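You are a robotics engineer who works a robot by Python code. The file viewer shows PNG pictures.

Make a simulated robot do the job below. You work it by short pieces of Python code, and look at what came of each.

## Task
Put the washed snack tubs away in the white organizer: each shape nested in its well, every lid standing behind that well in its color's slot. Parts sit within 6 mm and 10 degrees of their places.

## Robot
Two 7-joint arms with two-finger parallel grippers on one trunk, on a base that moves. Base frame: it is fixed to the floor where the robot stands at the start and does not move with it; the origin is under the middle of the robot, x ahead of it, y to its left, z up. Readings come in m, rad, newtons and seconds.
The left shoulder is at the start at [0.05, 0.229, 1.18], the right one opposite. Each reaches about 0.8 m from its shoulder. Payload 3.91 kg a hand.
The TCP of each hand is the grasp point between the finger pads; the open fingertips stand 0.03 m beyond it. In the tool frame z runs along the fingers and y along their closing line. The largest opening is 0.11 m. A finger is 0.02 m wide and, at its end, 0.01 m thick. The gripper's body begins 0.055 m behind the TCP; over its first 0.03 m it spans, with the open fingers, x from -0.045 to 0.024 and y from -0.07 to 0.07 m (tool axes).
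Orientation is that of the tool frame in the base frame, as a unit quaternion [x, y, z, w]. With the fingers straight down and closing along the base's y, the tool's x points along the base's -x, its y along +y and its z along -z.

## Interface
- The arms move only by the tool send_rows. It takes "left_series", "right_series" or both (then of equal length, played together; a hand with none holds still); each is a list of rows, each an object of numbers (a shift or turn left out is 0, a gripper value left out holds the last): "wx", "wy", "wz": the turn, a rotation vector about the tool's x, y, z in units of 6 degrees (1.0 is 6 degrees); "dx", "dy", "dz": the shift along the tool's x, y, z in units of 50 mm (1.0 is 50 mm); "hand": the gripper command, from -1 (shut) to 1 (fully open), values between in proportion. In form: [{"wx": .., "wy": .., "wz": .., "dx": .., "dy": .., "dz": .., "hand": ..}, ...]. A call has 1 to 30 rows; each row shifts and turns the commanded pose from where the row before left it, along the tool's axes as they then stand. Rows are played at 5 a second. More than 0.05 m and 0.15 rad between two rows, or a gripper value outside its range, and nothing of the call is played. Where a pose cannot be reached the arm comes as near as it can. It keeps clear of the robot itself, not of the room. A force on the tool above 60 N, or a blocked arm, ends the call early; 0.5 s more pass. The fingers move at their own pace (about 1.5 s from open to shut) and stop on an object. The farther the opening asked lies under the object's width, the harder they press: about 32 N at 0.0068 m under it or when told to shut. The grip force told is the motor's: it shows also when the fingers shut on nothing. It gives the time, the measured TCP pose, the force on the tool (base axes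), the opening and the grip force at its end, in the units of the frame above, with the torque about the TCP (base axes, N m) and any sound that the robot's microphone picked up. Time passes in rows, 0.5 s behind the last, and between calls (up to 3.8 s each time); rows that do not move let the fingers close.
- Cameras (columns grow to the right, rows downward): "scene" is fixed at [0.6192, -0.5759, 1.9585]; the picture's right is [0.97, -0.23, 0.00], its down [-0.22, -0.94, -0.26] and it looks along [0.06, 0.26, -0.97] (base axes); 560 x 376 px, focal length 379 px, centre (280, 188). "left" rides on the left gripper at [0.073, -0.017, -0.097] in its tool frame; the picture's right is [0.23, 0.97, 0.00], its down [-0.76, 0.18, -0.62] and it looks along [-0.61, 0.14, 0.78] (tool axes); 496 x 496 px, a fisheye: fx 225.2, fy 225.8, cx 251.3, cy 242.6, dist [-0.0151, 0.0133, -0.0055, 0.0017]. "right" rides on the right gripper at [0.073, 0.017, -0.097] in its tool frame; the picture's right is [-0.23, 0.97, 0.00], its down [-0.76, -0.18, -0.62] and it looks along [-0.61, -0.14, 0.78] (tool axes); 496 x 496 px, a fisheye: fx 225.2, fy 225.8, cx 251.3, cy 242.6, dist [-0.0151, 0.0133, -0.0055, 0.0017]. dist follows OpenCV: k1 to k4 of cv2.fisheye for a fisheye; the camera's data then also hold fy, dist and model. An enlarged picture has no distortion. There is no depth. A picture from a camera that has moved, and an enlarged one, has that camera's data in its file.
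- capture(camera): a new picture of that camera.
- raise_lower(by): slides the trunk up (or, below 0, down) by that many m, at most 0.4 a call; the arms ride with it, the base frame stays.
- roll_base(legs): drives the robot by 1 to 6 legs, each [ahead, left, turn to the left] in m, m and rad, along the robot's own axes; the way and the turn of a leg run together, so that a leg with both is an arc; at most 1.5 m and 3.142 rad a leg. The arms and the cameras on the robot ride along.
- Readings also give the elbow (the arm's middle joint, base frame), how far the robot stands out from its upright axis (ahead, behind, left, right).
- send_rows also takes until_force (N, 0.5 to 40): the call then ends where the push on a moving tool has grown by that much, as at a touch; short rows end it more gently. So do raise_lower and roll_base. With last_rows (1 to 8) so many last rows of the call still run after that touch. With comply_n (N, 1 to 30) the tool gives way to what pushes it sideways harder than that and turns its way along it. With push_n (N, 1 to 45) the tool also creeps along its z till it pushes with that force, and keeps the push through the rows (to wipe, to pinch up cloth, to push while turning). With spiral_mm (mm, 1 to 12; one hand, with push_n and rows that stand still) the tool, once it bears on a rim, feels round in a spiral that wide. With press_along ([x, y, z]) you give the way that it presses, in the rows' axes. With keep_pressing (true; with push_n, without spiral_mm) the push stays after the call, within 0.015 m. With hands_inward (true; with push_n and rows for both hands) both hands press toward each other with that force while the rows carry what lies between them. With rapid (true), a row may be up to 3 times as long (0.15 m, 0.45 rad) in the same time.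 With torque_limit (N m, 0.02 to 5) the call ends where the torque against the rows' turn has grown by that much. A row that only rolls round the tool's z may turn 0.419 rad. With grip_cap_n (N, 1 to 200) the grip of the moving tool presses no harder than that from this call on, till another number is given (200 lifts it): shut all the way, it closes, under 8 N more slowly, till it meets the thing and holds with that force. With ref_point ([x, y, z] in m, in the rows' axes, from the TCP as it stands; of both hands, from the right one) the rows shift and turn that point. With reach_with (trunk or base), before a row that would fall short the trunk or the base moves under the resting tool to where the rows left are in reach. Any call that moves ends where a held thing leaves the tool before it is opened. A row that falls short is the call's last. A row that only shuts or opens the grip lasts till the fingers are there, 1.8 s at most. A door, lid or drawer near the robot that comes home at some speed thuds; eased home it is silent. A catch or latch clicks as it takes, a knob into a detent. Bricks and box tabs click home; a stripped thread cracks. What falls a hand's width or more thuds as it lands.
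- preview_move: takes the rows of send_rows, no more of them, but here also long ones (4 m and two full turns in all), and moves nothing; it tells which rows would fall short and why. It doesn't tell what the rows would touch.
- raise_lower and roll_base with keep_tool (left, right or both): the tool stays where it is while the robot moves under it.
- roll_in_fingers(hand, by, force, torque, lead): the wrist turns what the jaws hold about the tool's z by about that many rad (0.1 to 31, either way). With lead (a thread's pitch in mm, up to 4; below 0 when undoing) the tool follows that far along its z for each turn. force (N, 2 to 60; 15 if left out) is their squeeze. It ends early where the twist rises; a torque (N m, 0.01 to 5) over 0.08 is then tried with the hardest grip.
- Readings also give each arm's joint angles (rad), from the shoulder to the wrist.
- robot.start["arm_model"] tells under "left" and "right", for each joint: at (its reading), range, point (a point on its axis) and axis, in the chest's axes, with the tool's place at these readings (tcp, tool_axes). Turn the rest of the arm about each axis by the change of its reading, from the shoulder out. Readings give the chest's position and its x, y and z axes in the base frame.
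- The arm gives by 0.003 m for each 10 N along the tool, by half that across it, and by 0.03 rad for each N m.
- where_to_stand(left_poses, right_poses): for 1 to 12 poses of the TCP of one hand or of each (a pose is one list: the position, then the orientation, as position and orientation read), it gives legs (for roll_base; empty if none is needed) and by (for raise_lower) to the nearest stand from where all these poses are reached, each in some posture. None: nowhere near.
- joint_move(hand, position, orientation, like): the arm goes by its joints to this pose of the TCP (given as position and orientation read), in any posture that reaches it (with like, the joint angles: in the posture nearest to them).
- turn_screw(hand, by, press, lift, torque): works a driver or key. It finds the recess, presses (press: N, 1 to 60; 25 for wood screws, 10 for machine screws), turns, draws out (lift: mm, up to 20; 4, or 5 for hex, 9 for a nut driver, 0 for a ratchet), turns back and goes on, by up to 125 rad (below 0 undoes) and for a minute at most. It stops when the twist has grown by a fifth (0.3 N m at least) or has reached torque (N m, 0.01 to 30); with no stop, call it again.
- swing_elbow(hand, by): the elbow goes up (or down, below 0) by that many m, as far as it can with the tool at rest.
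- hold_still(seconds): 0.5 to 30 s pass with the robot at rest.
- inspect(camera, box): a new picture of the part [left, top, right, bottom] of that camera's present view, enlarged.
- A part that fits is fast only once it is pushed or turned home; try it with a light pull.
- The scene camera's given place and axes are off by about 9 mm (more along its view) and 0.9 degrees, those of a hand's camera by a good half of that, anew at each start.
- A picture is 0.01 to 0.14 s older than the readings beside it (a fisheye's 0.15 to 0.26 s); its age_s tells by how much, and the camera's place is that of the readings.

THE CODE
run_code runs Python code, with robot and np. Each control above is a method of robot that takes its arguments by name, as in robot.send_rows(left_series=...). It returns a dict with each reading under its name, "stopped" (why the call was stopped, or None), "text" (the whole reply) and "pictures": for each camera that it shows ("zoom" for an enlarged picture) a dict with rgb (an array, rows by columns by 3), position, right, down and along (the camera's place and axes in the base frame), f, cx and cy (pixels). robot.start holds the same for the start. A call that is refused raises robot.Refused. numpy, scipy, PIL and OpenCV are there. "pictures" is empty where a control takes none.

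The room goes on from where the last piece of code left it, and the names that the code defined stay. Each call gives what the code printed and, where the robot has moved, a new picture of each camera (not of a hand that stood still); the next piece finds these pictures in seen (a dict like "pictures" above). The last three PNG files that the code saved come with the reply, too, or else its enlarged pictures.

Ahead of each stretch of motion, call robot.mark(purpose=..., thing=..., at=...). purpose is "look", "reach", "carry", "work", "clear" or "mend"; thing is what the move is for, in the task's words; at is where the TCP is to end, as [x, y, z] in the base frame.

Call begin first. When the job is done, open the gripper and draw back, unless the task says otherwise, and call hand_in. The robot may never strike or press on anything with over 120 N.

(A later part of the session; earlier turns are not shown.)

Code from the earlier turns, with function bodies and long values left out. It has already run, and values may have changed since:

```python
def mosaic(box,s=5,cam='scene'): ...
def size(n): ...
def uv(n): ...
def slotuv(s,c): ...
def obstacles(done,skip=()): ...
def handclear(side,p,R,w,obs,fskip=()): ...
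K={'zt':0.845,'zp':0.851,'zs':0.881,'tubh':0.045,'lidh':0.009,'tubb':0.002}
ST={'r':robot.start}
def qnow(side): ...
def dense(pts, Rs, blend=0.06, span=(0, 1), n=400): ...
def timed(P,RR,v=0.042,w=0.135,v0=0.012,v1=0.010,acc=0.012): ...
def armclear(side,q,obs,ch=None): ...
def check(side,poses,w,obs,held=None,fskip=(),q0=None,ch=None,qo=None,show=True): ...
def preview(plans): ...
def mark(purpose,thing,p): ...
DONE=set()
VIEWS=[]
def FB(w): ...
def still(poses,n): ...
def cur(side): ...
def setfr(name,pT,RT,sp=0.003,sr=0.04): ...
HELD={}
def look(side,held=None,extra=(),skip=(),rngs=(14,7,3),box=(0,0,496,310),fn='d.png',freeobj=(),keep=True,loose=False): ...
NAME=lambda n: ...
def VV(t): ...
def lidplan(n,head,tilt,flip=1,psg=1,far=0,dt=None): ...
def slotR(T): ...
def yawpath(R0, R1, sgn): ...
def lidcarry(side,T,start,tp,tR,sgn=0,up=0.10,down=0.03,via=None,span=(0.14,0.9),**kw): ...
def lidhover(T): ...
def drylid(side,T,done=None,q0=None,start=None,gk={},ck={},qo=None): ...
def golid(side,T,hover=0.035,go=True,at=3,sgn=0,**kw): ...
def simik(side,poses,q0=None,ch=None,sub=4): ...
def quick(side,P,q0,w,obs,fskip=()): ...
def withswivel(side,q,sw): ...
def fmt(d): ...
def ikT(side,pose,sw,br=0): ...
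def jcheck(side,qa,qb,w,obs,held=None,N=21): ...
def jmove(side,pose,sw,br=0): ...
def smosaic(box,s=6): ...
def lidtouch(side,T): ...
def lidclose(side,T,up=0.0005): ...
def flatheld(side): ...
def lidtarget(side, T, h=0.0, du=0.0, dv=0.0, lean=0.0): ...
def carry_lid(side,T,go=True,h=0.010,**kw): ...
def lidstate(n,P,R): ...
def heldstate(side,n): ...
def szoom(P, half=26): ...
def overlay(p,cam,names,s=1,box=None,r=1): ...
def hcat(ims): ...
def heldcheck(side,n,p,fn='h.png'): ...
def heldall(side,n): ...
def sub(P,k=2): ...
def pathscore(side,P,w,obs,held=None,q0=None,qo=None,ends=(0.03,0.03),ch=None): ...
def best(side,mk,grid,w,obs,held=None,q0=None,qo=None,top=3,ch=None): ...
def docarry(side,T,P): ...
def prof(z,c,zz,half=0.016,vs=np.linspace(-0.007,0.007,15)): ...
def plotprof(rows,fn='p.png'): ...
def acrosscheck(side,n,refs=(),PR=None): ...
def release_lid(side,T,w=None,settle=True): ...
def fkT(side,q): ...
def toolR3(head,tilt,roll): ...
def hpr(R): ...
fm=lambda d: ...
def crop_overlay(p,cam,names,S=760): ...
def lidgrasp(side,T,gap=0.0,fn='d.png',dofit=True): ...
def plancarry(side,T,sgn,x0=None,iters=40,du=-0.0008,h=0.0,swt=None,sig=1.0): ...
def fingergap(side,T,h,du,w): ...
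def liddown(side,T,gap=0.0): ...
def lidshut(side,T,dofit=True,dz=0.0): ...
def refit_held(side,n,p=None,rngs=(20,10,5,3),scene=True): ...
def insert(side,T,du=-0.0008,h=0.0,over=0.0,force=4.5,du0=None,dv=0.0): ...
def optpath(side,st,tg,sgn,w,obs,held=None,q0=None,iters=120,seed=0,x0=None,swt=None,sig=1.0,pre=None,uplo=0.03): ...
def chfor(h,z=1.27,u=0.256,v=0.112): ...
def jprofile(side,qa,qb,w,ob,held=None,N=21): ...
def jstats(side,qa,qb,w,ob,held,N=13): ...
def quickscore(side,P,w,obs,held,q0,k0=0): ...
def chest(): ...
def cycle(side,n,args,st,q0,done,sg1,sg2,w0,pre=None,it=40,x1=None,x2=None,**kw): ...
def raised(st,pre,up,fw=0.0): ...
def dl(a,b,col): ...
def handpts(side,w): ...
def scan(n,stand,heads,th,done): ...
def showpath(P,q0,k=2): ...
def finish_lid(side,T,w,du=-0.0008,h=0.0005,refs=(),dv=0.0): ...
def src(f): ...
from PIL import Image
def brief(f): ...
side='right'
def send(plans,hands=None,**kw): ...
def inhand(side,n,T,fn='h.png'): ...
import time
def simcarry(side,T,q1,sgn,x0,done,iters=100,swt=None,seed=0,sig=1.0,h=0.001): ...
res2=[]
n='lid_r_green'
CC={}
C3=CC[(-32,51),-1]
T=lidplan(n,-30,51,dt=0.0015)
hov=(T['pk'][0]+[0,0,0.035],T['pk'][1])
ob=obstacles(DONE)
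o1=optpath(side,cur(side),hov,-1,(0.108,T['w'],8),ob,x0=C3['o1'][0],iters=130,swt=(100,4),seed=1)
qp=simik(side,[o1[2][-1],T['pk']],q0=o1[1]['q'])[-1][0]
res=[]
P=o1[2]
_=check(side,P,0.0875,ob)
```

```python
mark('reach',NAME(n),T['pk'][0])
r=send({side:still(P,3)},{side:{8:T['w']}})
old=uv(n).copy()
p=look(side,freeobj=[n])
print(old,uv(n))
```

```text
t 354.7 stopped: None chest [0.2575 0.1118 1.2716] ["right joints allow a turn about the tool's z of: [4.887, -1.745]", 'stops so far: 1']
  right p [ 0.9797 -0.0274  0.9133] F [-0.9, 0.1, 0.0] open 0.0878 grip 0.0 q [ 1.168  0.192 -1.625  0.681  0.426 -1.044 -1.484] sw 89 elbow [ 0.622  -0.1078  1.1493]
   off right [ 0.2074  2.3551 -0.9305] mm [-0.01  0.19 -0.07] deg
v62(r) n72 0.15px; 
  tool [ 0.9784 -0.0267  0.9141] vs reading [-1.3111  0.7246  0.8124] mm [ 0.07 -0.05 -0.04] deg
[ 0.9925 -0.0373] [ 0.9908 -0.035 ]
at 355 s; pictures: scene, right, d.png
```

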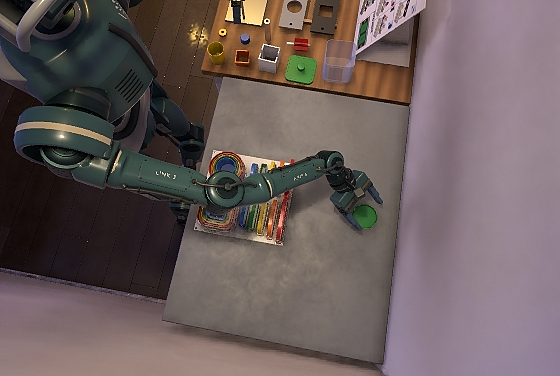

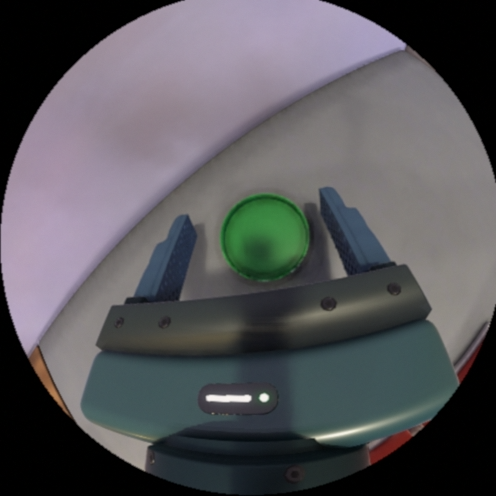

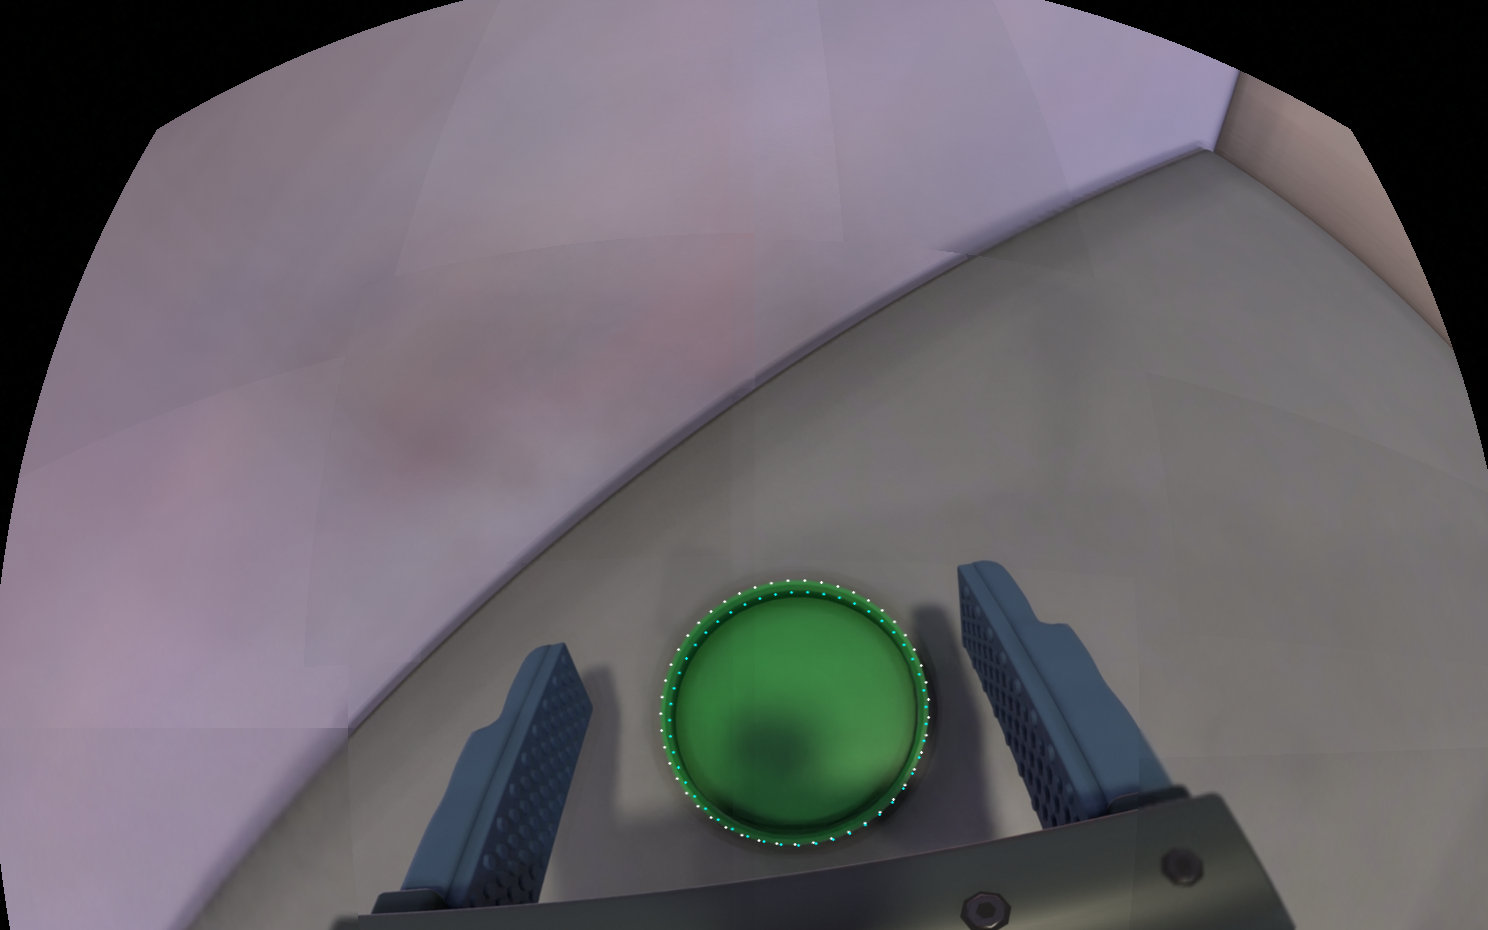

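```python
lidgrasp(side,T,gap=0.0007)
print(ST['r']['right_gripper_force'],ST['r']['right_opening'],T['H0'])
```

```text
t 358.1 stopped: None chest [0.2575 0.1117 1.2716] ["right joints allow a turn about the tool's z of: [4.712, -1.571]", 'stops so far: 1']
  right p [ 0.9791 -0.0296  0.8778] F [0.4, -0.7, -1.2] open 0.0723 grip 15.5 q [ 1.108  0.106 -1.632  0.494  0.391 -0.927 -1.47 ] sw 89 elbow [ 0.6114 -0.084   1.1333]
   off right [ 1.2599 -2.169  -1.1305] mm [-0.2  -0.36  0.27] deg
   opening 0.0723 lid 0.07350025057580435
   mean F [-0.0941 -0.3434 -0.07  ]

  tool [ 0.9783 -0.0305  0.8789] vs reading [-0.6322 -1.341   1.0667] mm [0.09 0.01 0.1 ] deg
v63(r) n49 0.11px; 
   lid change [ 1.6 -0.5 -1. ] [0.1973 0.0732 0.2857]
   corner rel lid [ 1.6 -1.   1.2] in hand [-0.0126 -0.0001  0.029 ]
15.8 0.0723 (array([-0.0126, -0.0001,  0.029 ]), array([[ 0.5434, -0.309 ,  0.7805],
       [-0.4954, -0.8687,  0.001 ],
       [ 0.6777, -0.3872, -0.6252]]))
at 359 s; pictures: scene, right, h.png
```

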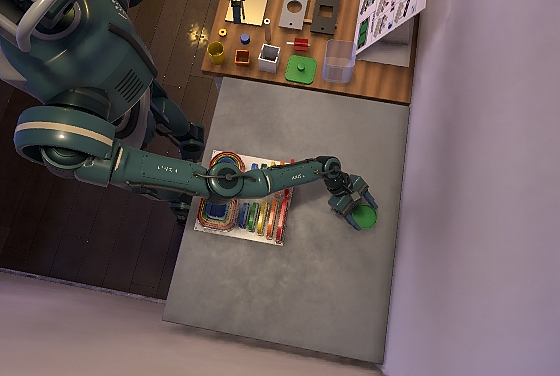

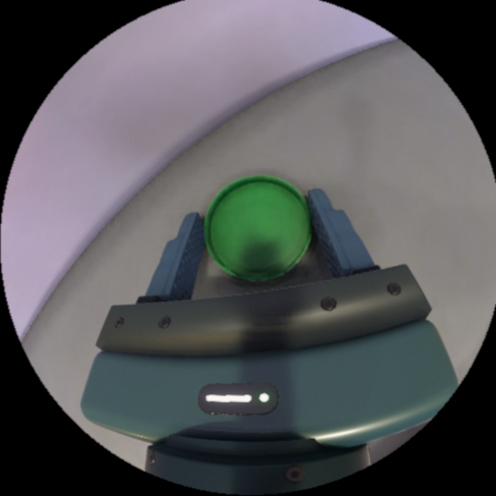

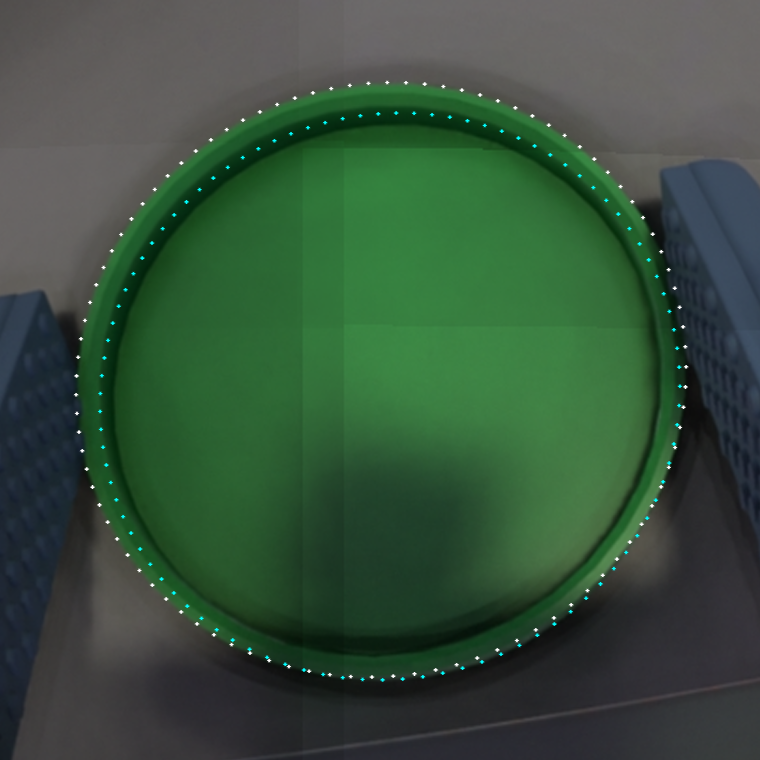

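```python
for h in (0.0005,0.002,0.003,0.004):
    print(h,[fingergap(side,T,h,-0.0008,w) for w in (0.0723,0.082)])
o=plancarry(side,T,1,x0=res[1][0],iters=160,h=0.002,swt=(50,8),sig=0.7)
P=o[2]
showpath(P,qnow(side),k=2)
print(preview({side:P}))
```

```text
0.0005 [(np.float64(-0.4), 'slot_r_green'), (np.float64(1.5), 'slot_r_green')]
0.002 [(np.float64(0.4), 'slot_r_green'), (np.float64(2.1), 'slot_r_green')]
0.003 [(np.float64(1.1), 'slot_r_green'), (np.float64(2.7), 'slot_r_green')]
0.004 [(np.float64(1.9), 'slot_r_green'), (np.float64(3.2), 'slot_r_green')]
  45.8 [ 0.13  0.1   0.04  0.95 -0.01  0.01  0.01 -0.01  0.12  0.5   0.6   0.12 -0.47] N 27 cl 0.020 body 0.027 arm 0.025 wall 0.109 tor 0.102 tuck 0.405 oth 0.291 jm 0.222 j4 0.116 err 0.000 sw 52.141 pen 10.419 [ 0.45  0.67 -1.13  2.28  0.03 -1.66  1.33]
right 28 rows | body 0.015 tub_r_green@28 | fing 0.001 table@0 | arm 0.025 lid_r_red@0 | torso 0.102 @26 | other 0.310 @25 | jm 0.116 q4@23 | err 0.000
   held -1 8 24 45 67 88 104 114 118 120 110 94 79 65 52 40 30 24 21 23 31 40 44 32 19 15 15 10 -6
   swivel [89, 87, 79, 74, 70, 65, 61, 56, 53, 52] 52 q_end [ 0.4   0.67 -1.16  2.19 -0.03 -1.56  1.36]
   [ 0.978 -0.031  0.879] [-30.  51. 180.] sw 89 [ 1.11  0.1  -1.63  0.49  0.39 -0.93 -1.47]
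   [ 0.978 -0.031  0.904] [ -30.   51. -179.] sw 89 [ 1.15  0.2  -1.62  0.68  0.41 -1.02 -1.46]
   [ 0.978 -0.031  0.955] [ -25.   44. -167.] sw 84 [ 1.22  0.33 -1.51  0.9   0.55 -1.11 -1.47]
   [ 0.966 -0.028  1.002] [ -14.   37. -146.] sw 79 [ 1.25  0.46 -1.37  1.1   0.71 -1.17 -1.42]
   [ 0.93  -0.021  1.021] [  -6.   33. -126.] sw 75 [ 1.22  0.56 -1.28  1.31  0.77 -1.26 -1.18]
   [ 0.893 -0.014  1.028] [  -6.   31. -110.] sw 73 [ 1.17  0.61 -1.22  1.48  0.77 -1.37 -0.86]
   [ 0.858 -0.008  1.034] [ -4.  29. -93.] sw 70 [ 1.12  0.64 -1.16  1.63  0.78 -1.47 -0.55]
   [ 0.823 -0.002  1.039] [ -0.  27. -75.] sw 67 [ 1.05  0.67 -1.09  1.76  0.78 -1.55 -0.24]
   [0.788 0.004 1.043] [  4.  26. -55.] sw 64 [ 0.98  0.69 -1.01  1.9   0.79 -1.62  0.07]
   [0.751 0.009 1.047] [ 10.  25. -35.] sw 61 [ 0.89  0.7  -0.94  2.04  0.79 -1.68  0.38]
   [0.712 0.015 1.049] [ 15.  26. -14.] sw 58 [ 0.8   0.71 -0.88  2.19  0.76 -1.73  0.7 ]
   [0.668 0.02  1.044] [20. 27.  6.] sw 55 [ 0.67  0.71 -0.83  2.34  0.7  -1.77  1.02]
   [0.649 0.023 0.996] [ 4. 36.  1.] sw 53 [ 0.53  0.68 -1.03  2.38  0.24 -1.76  1.24]
   [0.649 0.023 0.955] [-0. 39. -0.] sw 52 [ 0.46  0.67 -1.12  2.3   0.04 -1.68  1.33]
  preview: every row is in reach
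every row is in reach
at 359 s; pictures: scene
```

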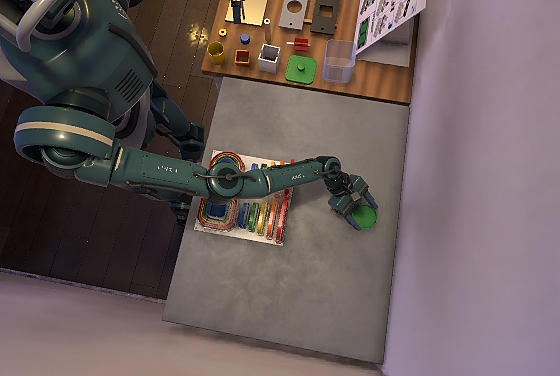

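```python
docarry(side,T,P)
acrosscheck(side,n,refs=('r_yellow','r_orange'))
```

```text
preview: every row is in reach
t 364.7 stopped: None chest [0.2575 0.1118 1.2721] ["right joints allow a turn about the tool's z of: [2.443, -5.585]", 'stops so far: 1']
  right p [0.6505 0.0248 0.9462] F [-0.7, 0.8, -0.2] open 0.0722 grip 15.1 q [ 0.499  0.675 -1.175  2.264  0.056 -1.658  1.368] sw 54 elbow [ 0.4907 -0.2676  1.0547]
   off right [ 1.5709  2.057  -1.2585] mm [-0.12  0.06 -0.18] deg
v63(r) n84 0.28px; 
  tool [0.6505 0.0253 0.947 ] vs reading [-0.02    0.4821  0.8275] mm [-0.03  0.08  0.15] deg
lid_r_green: centre du 0.7 dv 2.5 dz 37.0 mm | lean 0.1 yaw -0.0 deg | foot du 0.6
lid_r_green: centre du 0.7 dv 2.5 dz 37.0 mm | lean 0.1 yaw -0.0 deg | foot du 0.6
at 365 s; pictures: scene, right, h.png, p.png
```

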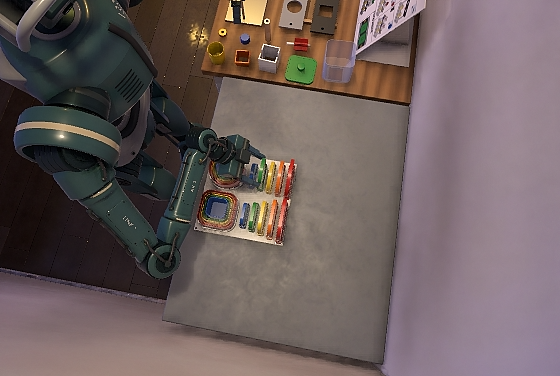

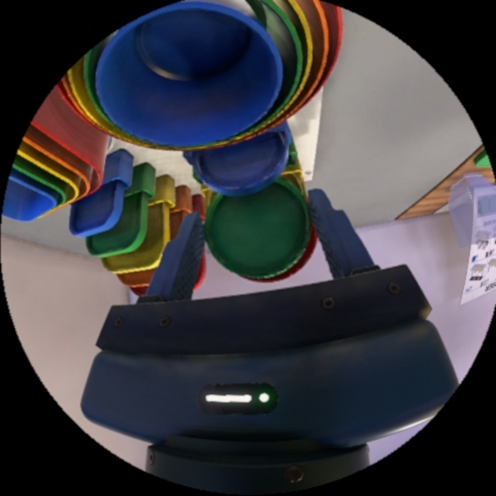

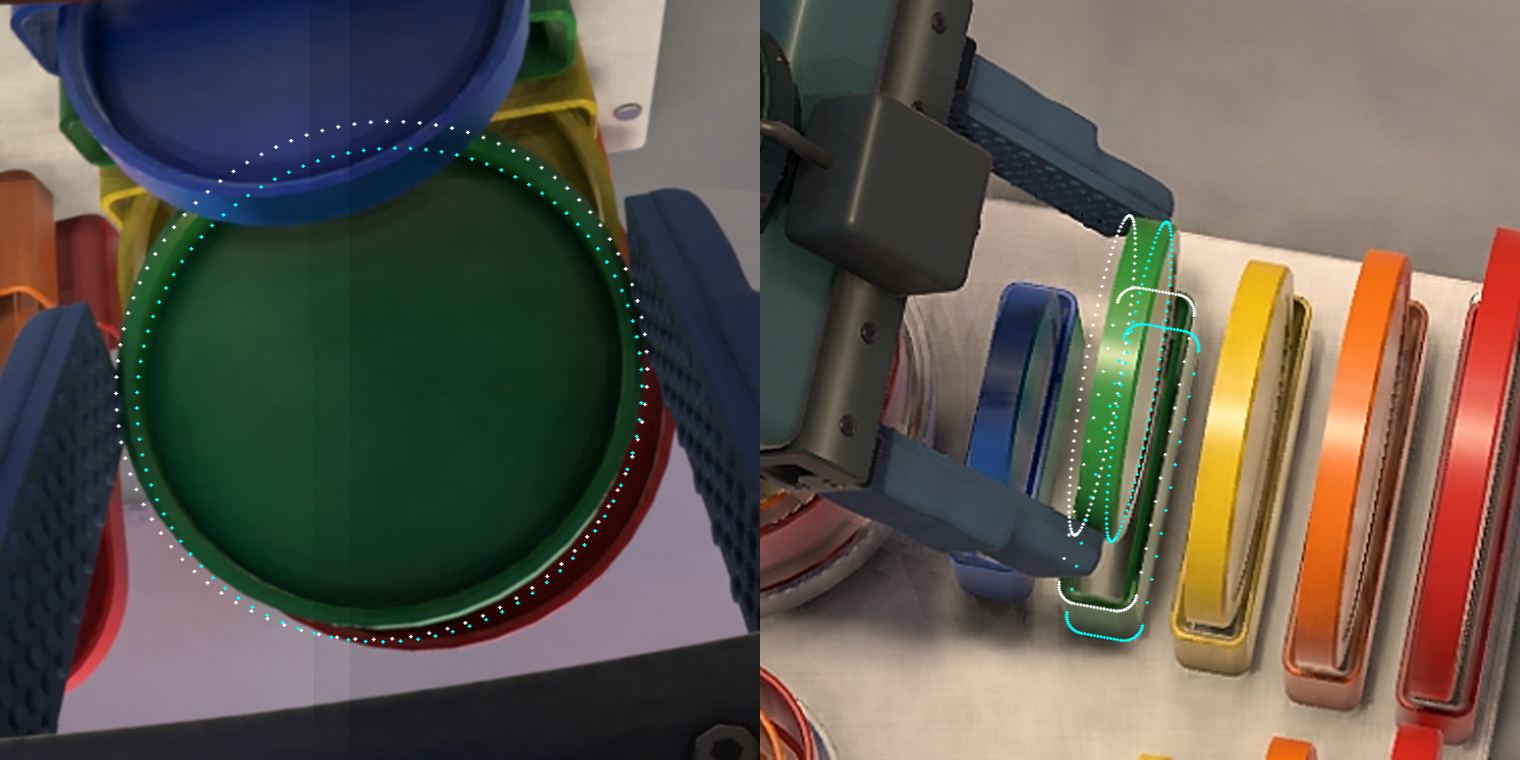

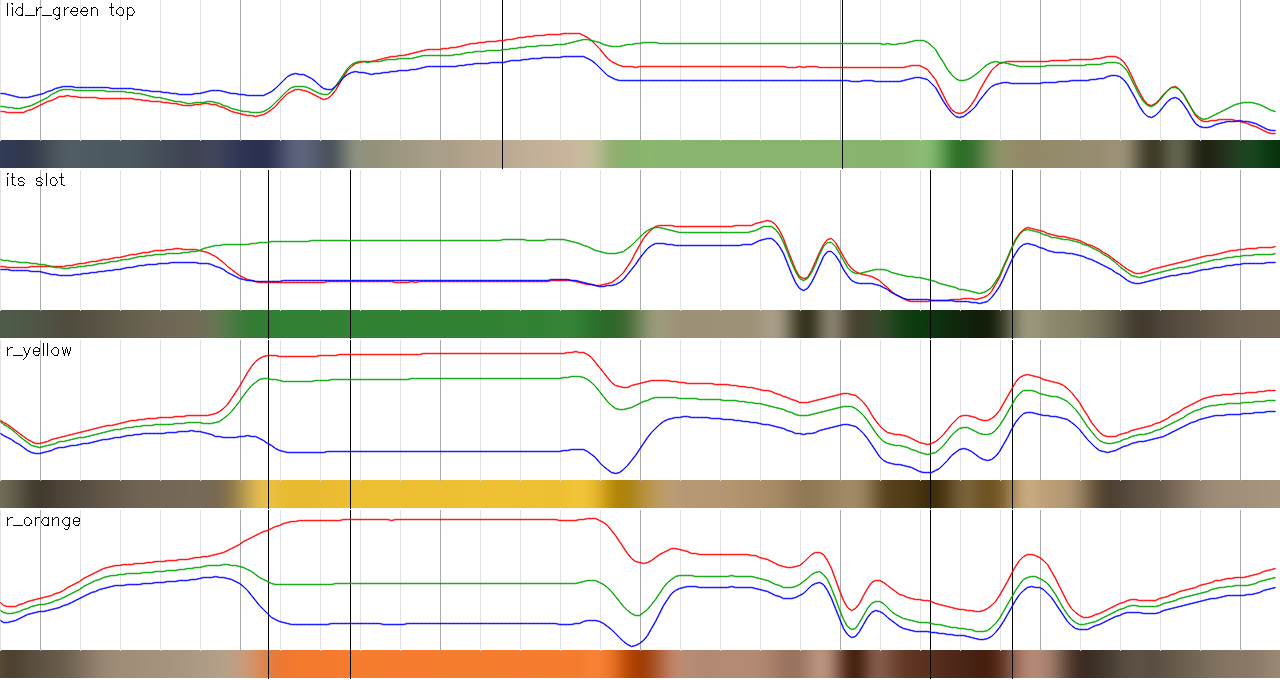

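```python
H_before=(HELD[side][0].copy(),HELD[side][1].copy())
out=refit_held(side,n)
print(type(out), HELD[side][0], H_before[0])
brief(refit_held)
```

```text
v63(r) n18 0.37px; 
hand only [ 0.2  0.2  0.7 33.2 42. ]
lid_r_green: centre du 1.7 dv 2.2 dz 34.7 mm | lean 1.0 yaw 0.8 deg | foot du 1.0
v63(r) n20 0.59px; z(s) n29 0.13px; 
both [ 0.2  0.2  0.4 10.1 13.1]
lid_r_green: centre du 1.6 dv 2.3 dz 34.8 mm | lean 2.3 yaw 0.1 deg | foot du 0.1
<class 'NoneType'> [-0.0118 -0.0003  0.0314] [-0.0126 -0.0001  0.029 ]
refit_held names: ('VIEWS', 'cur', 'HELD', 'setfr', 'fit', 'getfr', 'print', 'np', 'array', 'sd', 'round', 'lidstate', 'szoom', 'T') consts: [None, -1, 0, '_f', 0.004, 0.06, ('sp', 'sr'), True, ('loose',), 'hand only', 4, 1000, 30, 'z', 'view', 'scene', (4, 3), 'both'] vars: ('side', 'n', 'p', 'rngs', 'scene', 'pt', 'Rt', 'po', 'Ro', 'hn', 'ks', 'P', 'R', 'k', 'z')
at 365 s; pictures: 1763_zoom.png
```

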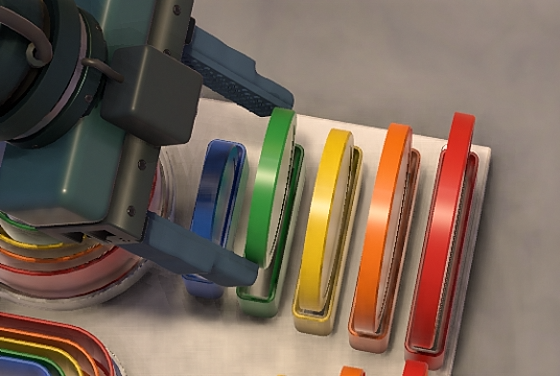

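```python
p=VIEWS[-1][0] if isinstance(VIEWS[-1],tuple) else None
pp=T['view']
heldcheck(side,n,pp)
acrosscheck(side,n,refs=('r_yellow',))
```

```text
lid_r_green: centre du 1.6 dv 2.3 dz 34.8 mm | lean 2.3 yaw 0.1 deg | foot du 0.1
lid_r_green: centre du 1.6 dv 2.3 dz 34.8 mm | lean 2.3 yaw 0.1 deg | foot du 0.1
at 365 s; pictures: h.png, p.png
```

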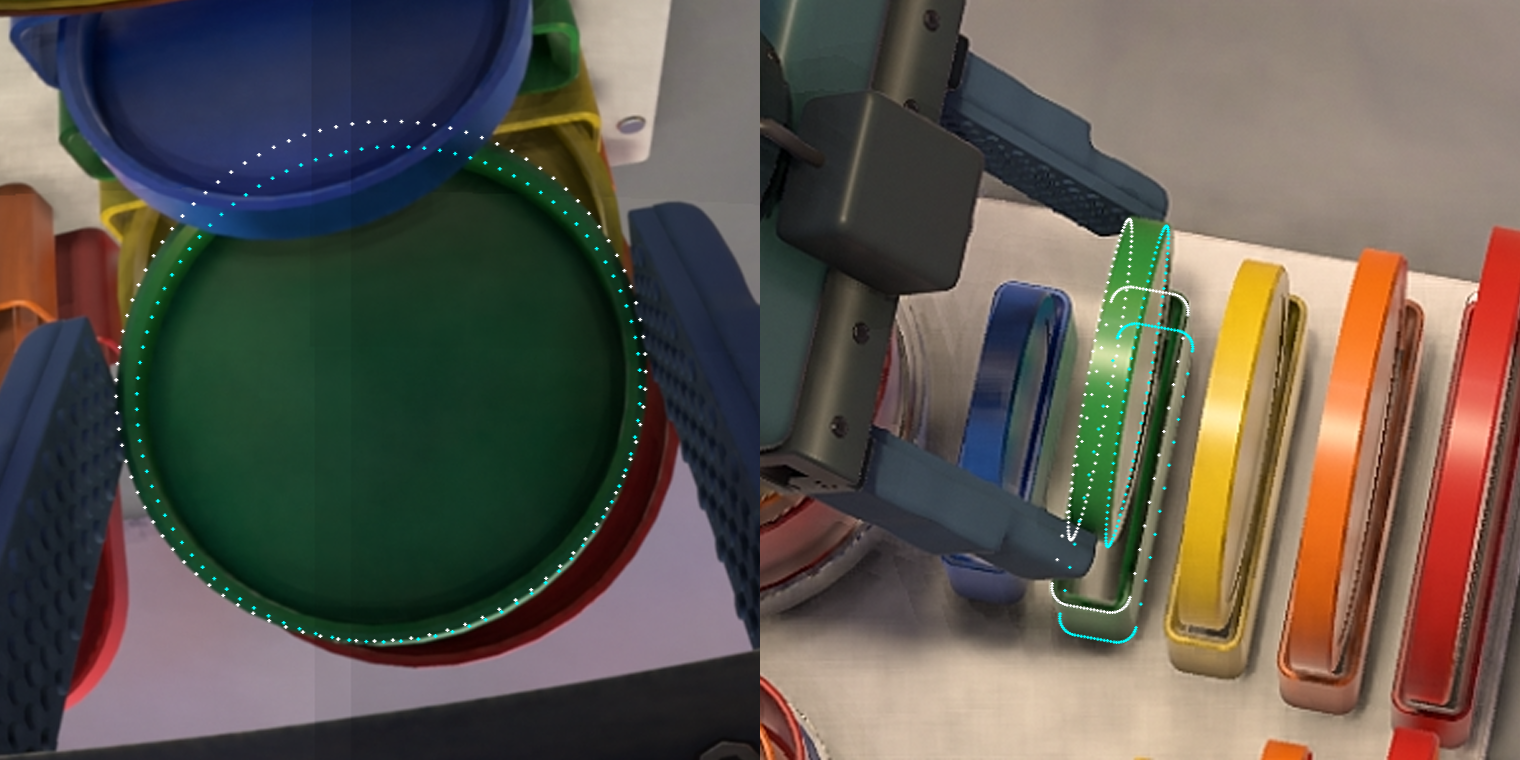

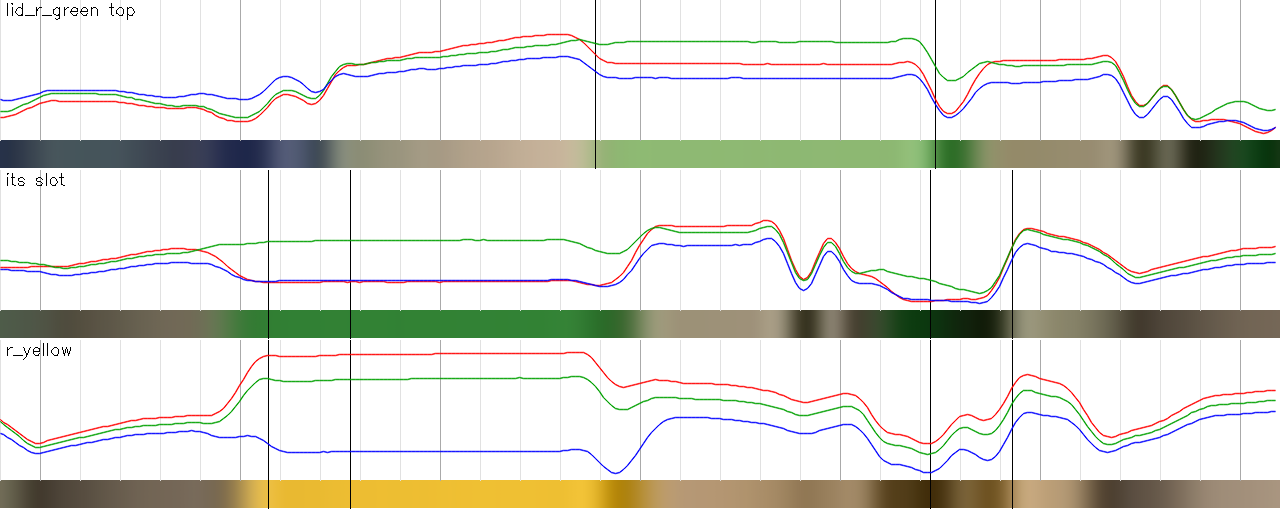

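```python
for h in (0.0005,0.0015,0.0025,0.0035):
    tg=lidtarget(side,T,h=h,du=-0.0007)
    print(h,tg[0].round(4),np.round(hpr(tg[1]),1),handclear(side,*tg,0.0723,obstacles(DONE,skip=(n,))),[fingergap(side,T,h,-0.0007,w) for w in (0.0723,0.082)])
```

```text
0.0005 [0.6475 0.023  0.9117] [-0.2 40.9 -0. ] (np.float64(0.011312920511896724), 'tub_r_yellow', np.float64(0.0023354626474333864), 'slot_r_blue') [(np.float64(0.9), 'slot_r_green'), (np.float64(2.5), 'slot_r_green')]
0.0015 [0.6475 0.023  0.9127] [-0.2 40.9 -0. ] (np.float64(0.012163079615535428), 'tub_r_yellow', np.float64(0.003108141974569093), 'slot_r_blue') [(np.float64(1.6), 'slot_r_green'), (np.float64(3.1), 'slot_r_green')]
0.0025 [0.6475 0.023  0.9137] [-0.2 40.9 -0. ] (np.float64(0.013021155672005964), 'tub_r_yellow', np.float64(0.0039833035649571025), 'slot_r_blue') [(np.float64(2.3), 'slot_r_green'), (np.float64(3.7), 'slot_r_green')]
0.0035 [0.6475 0.023  0.9147] [-0.2 40.9 -0. ] (np.float64(0.013886580784303458), 'tub_r_yellow', np.float64(0.004731954607468345), 'slot_r_green') [(np.float64(3.1), 'slot_r_green'), (np.float64(4.3), 'slot_r_green')]
at 365 s; pictures: none, as the robot has not moved
```

```python
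finish_lid(side,T,0.085,du=-0.0006,h=0.002,refs=('r_yellow',))
```

```text
t 367.4 stopped: None chest [0.2575 0.1118 1.2721] ["right joints allow a turn about the tool's z of: [2.269, -5.585]", 'stops so far: 1']
  right p [0.6488 0.0226 0.9137] F [0.1, 0.0, -0.7] open 0.0722 grip 15.5 q [ 0.435  0.684 -1.223  2.197 -0.072 -1.553  1.417] sw 54 elbow [ 0.471  -0.2725  1.0467]
   off right [ 1.1571 -0.4546  0.4612] mm [ 0.31 -0.02  0.07] deg
lid_r_green: centre du 0.5 dv 0.0 dz 3.3 mm | lean -0.0 yaw -0.0 deg | foot du 0.5
[ 0.0922  0.0388 -0.7   ] [0.0092 0.0039 0.    ]
t 368.0 stopped: None chest [0.2575 0.1118 1.2721] ["right joints allow a turn about the tool's z of: [2.269, -5.585]", 'stops so far: 1']
  right p [0.6486 0.0229 0.9136] F [0.0, 0.6, -0.4] open 0.0852 grip 0.0 q [ 0.433  0.681 -1.222  2.196 -0.073 -1.557  1.419] sw 54 elbow [ 0.4719 -0.2713  1.047 ]
lid_r_green: centre du 0.5 dv 0.0 dz 0.0 mm | lean -0.0 yaw -0.0 deg | foot du 0.5
at 369 s; pictures: scene, right, p.png, h.png
```

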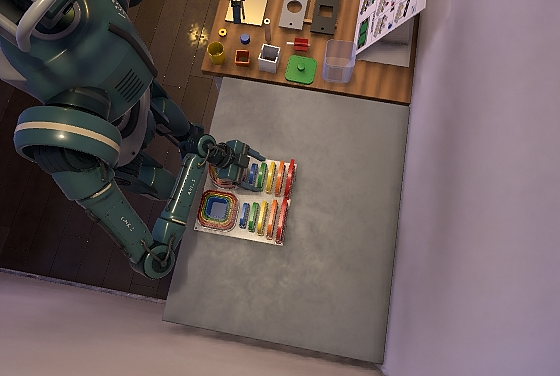

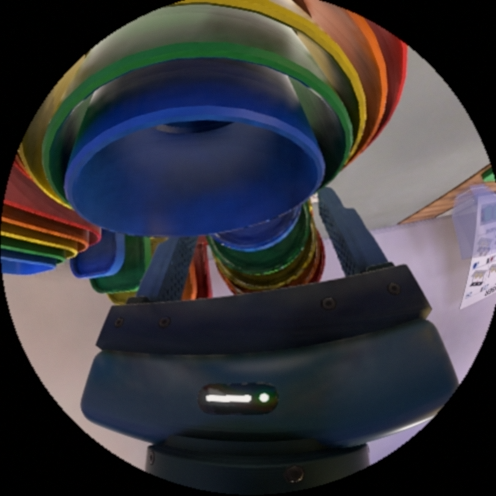

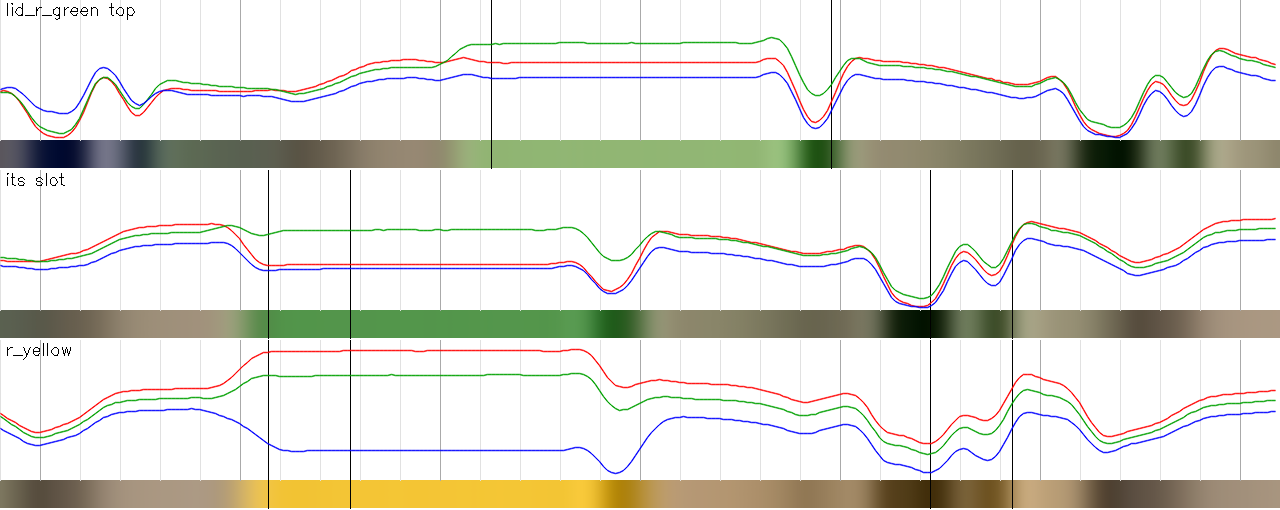

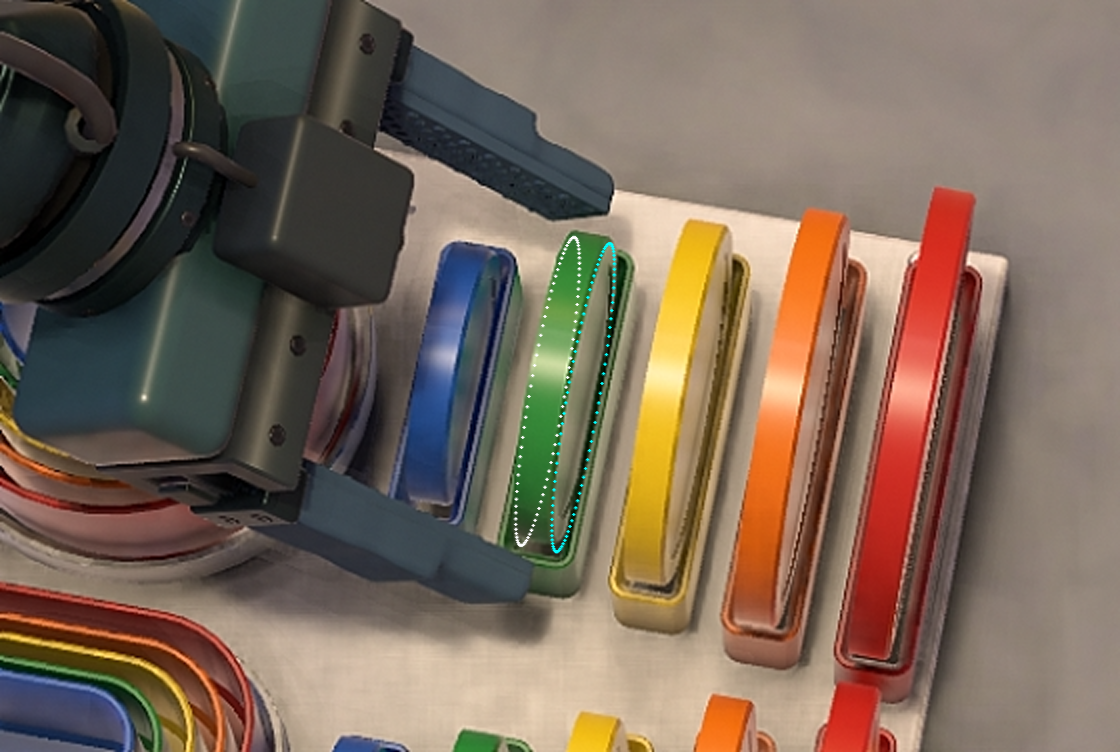

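```python
ob=obstacles(DONE)
st=cur(side)
cands=[]
for tp,h,pt in (((0.70,0.10,1.09),30,42),((0.74,0.12,1.09),35,45),((0.72,0.06,1.10),25,42),((0.78,0.02,1.10),15,48)):
    R=toolR3(h,pt,0)
    pts=[st[0],st[0]+[0,0,0.10],np.array(tp)]
    P=timed(*dense(pts,[st[1],R],blend=0.05,span=(0.3,1.0)),v=0.035,acc=0.009,v0=0.008,v1=0.008)
    print(tp,h,pt,np.round(hpr(R),0))
    _=check(side,P,0.085,ob)
    print([round(float(e[0][2])*1000) for e in _[1]])
    cands.append(P)
```

```text
(0.7, 0.1, 1.09) 30 42 [30. 42. -0.]
right 10 rows | body 0.013 tub_r_yellow@0 | fing 0.005 lid_r_green@0 | arm 0.093 tub_r_blue@0 | torso 0.097 @3 | other 0.262 @10 | jm 0.110 q4@5 | err 0.000
   swivel [53, 53, 56, 57] 57 q_end [ 0.86  0.58 -0.99  2.27  0.57 -1.59  0.88]
[5, 5, 5, 8, 30, 51, 64, 74, 82, 89, 94]
(0.74, 0.12, 1.09) 35 45 [35. 45. -0.]
right 11 rows | body 0.013 tub_r_yellow@0 | fing 0.005 lid_r_green@0 | arm 0.093 tub_r_blue@0 | torso 0.097 @3 | other 0.263 @11 | jm 0.130 q4@5 | err 0.000
   swivel [53, 53, 56, 58] 57 q_end [ 0.9   0.57 -1.    2.12  0.6  -1.41  0.75]
[5, 5, 5, 8, 31, 49, 57, 61, 70, 82, 91, 96]
(0.72, 0.06, 1.1) 25 42 [25. 42. -0.]
right 10 rows | body 0.013 tub_r_yellow@0 | fing 0.005 lid_r_green@0 | arm 0.093 tub_r_blue@0 | torso 0.097 @3 | other 0.304 @10 | jm 0.111 q4@5 | err 0.000
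   swivel [53, 53, 57, 58] 58 q_end [ 0.86  0.68 -0.91  2.28  0.62 -1.58  0.89]
[5, 5, 5, 7, 28, 49, 65, 75, 87, 97, 103]
(0.78, 0.02, 1.1) 15 48 [15. 48. -0.]
right 11 rows | body 0.013 tub_r_yellow@0 | fing 0.005 lid_r_green@0 | arm 0.093 tub_r_blue@0 | torso 0.097 @3 | other 0.308 @4 | jm 0.128 q4@5 | err 0.000
   swivel [53, 53, 57, 60] 60 q_end [ 0.84  0.75 -0.89  2.16  0.5  -1.46  0.93]
[5, 5, 5, 8, 30, 48, 58, 63, 79, 92, 101, 106]
at 369 s; pictures: none, as the robot has not moved
```

```python
P=cands[1]
print(preview({side:P}))
mark('clear',NAME(n),P[-1][0])
r=send({side:still(P,2)},{side:{6:0.11}})
```

```text
preview: every row is in reach
every row is in reach
t 371.2 stopped: None chest [0.2563 0.1123 1.2706] ["right joints allow a turn about the tool's z of: [2.793, -5.061]", 'stops so far: 1']
  right p [0.739  0.1199 1.0904] F [-0.4, 0.0, 1.0] open 0.1101 grip 0.1 q [ 0.901  0.567 -0.993  2.126  0.599 -1.419  0.752] sw 58 elbow [ 0.5744 -0.2307  1.1097]
   off right [-1.0331 -0.0997  0.4   ] mm [-0.09 -0.09 -0.17] deg
at 371 s; pictures: scene, right
```

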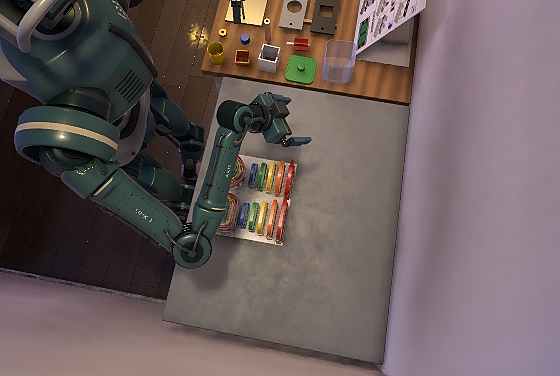

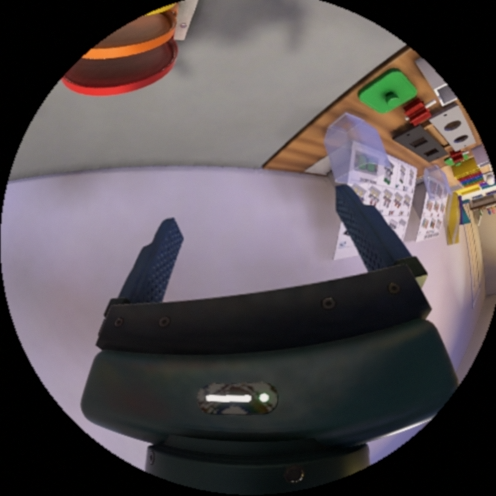

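```python
z=robot.inspect(camera='scene',box=[185,140,325,252])['pictures']['zoom']
Image.fromarray(z['rgb']).resize((z['rgb'].shape[1]*2,z['rgb'].shape[0]*2),Image.LANCZOS).save('a.png')
m=mosaic((215,150,305,250),s=6) if False else None
z2=robot.inspect(camera='scene',box=[236,152,304,202])['pictures']['zoom']
z3=robot.inspect(camera='scene',box=[228,194,300,248])['pictures']['zoom']
a=Image.fromarray(z2['rgb']); b=Image.fromarray(z3['rgb']); print(a.size,b.size)
W=Image.new('RGB',(max(a.size[0],b.size[0]),a.size[1]+b.size[1])); W.paste(a,(0,0)); W.paste(b,(0,a.size[1])); W.resize((int(W.size[0]*1.6),int(W.size[1]*1.6)),Image.LANCZOS).save('b.png')
z4=robot.inspect(camera='left',box=[0,70,110,260])['pictures']['zoom']
Image.fromarray(z4['rgb']).resize((z4['rgb'].shape[1]*2,z4['rgb'].shape[0]*2),Image.LANCZOS).save('c.png')
```

```text
(560, 376) (560, 376)
at 371 s; pictures: a.png, b.png, c.png
```

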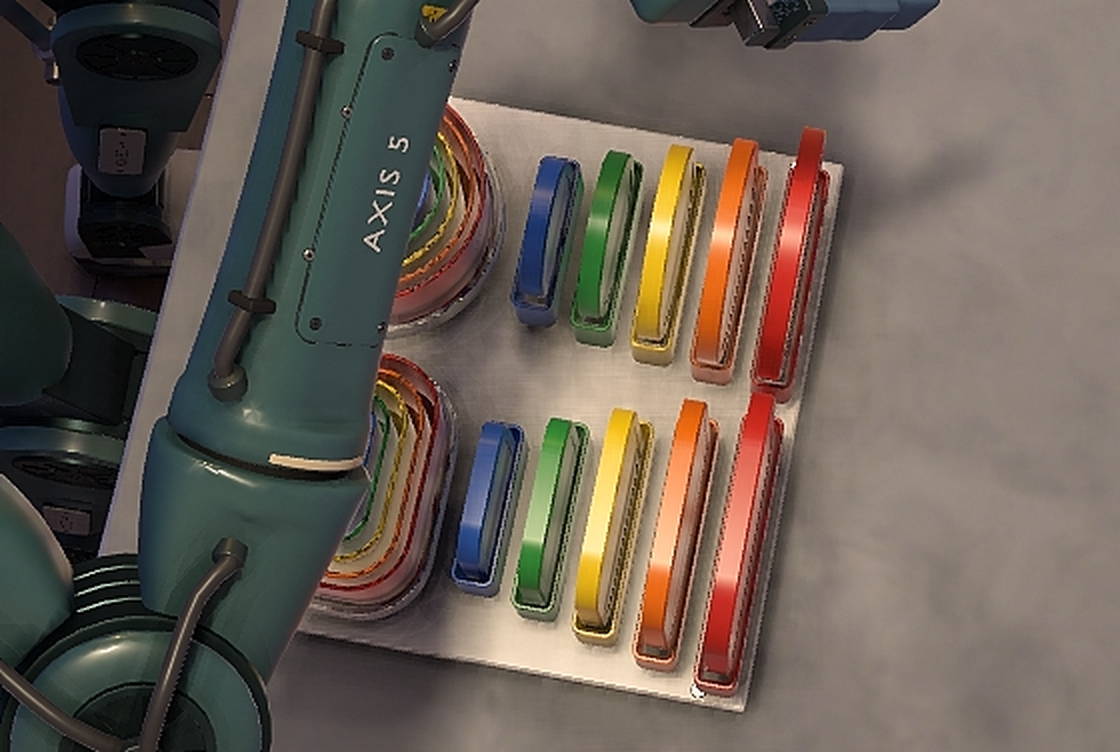

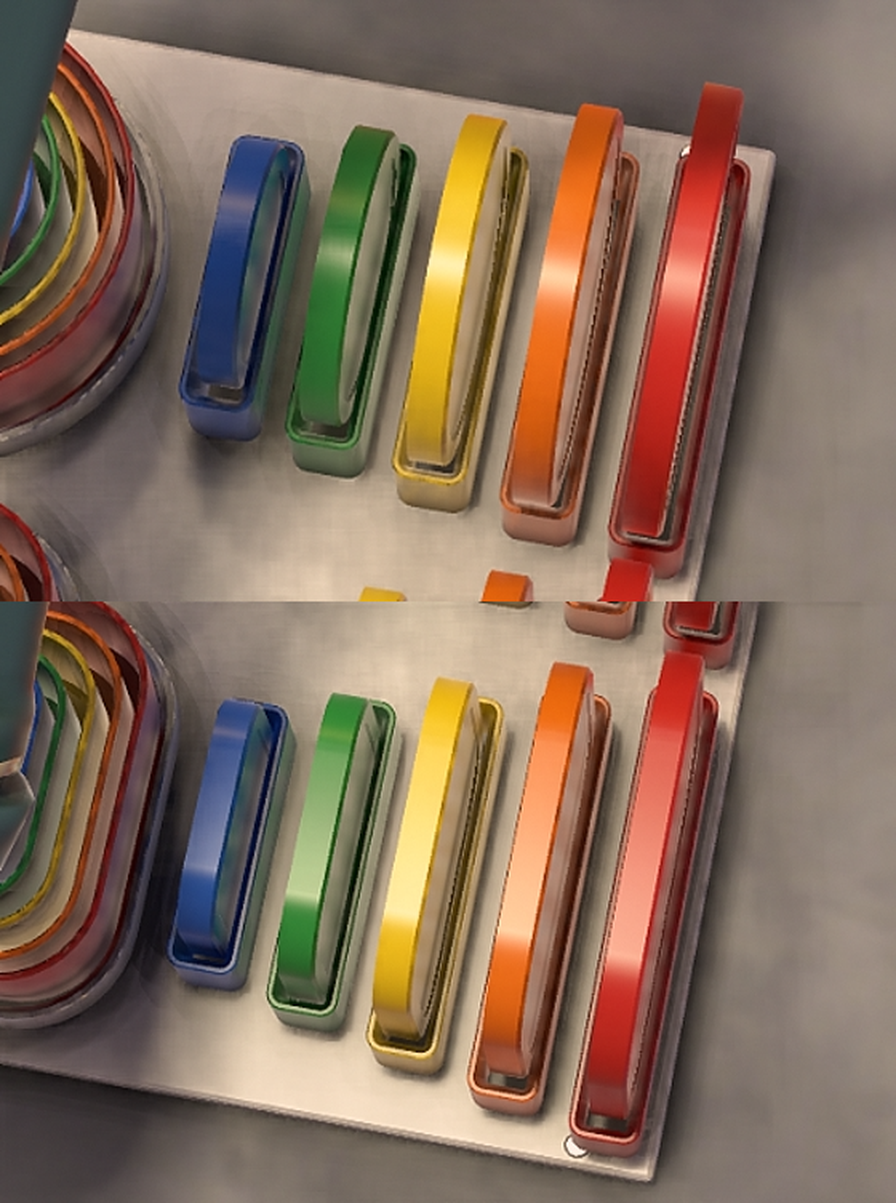

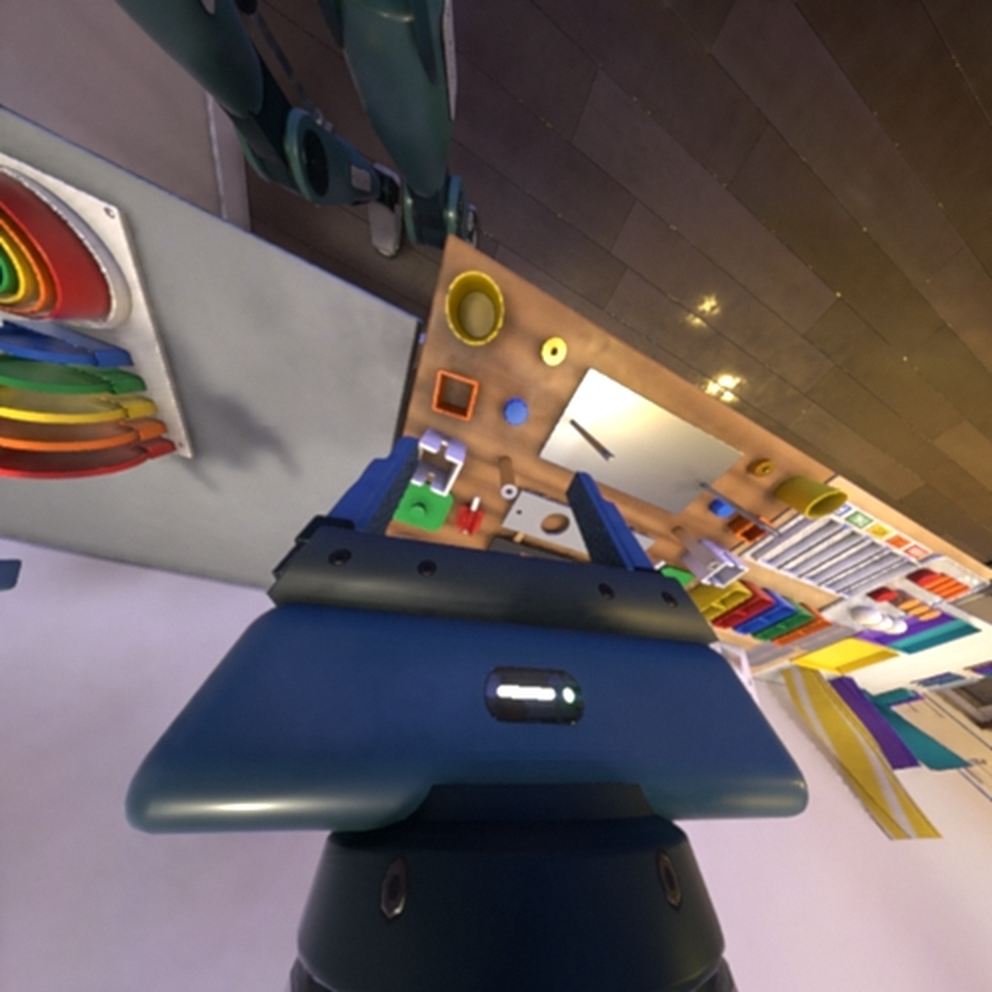

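```python
ims=[]
for s in 'rs':
    names=[]
    for c in ('blue','green','yellow','orange','red'):
        nn='lid_%s_%s'%(s,c); a,_rc=size(nn)
        Rl=np.c_[[0,0,-1.],np.cross([-1.,0,0],[0,0,-1.]),[-1.,0,0]]
        Pl=np.r_[slotuv(s,c),K['zp']+a]+np.array([K['lidh']/2,0,0])
        setfr(nn+'_p',Pl,Rl); names.append(nn+'_p')
    zz=szoom(np.r_[slotuv(s,'yellow'),0.91]+[0.005,0,0],half=34)
    ims.append(overlay(zz,'scene',names,s=2))
im=ims[0] if isinstance(ims[0],np.ndarray) else np.array(ims[0])
im2=ims[1] if isinstance(ims[1],np.ndarray) else np.array(ims[1])
Image.fromarray(im).save('a.png'); Image.fromarray(im2).save('b.png')
s0=robot.start['pictures']['scene']['rgb']; s1=robot.capture(camera='scene')['pictures']['scene']['rgb']
Image.fromarray(np.vstack([s0[0:120,190:440],s1[0:120,190:440]])).resize((1000,960),Image.LANCZOS).save('c.png')
```

```text
at 371 s; pictures: a.png, b.png, c.png
```

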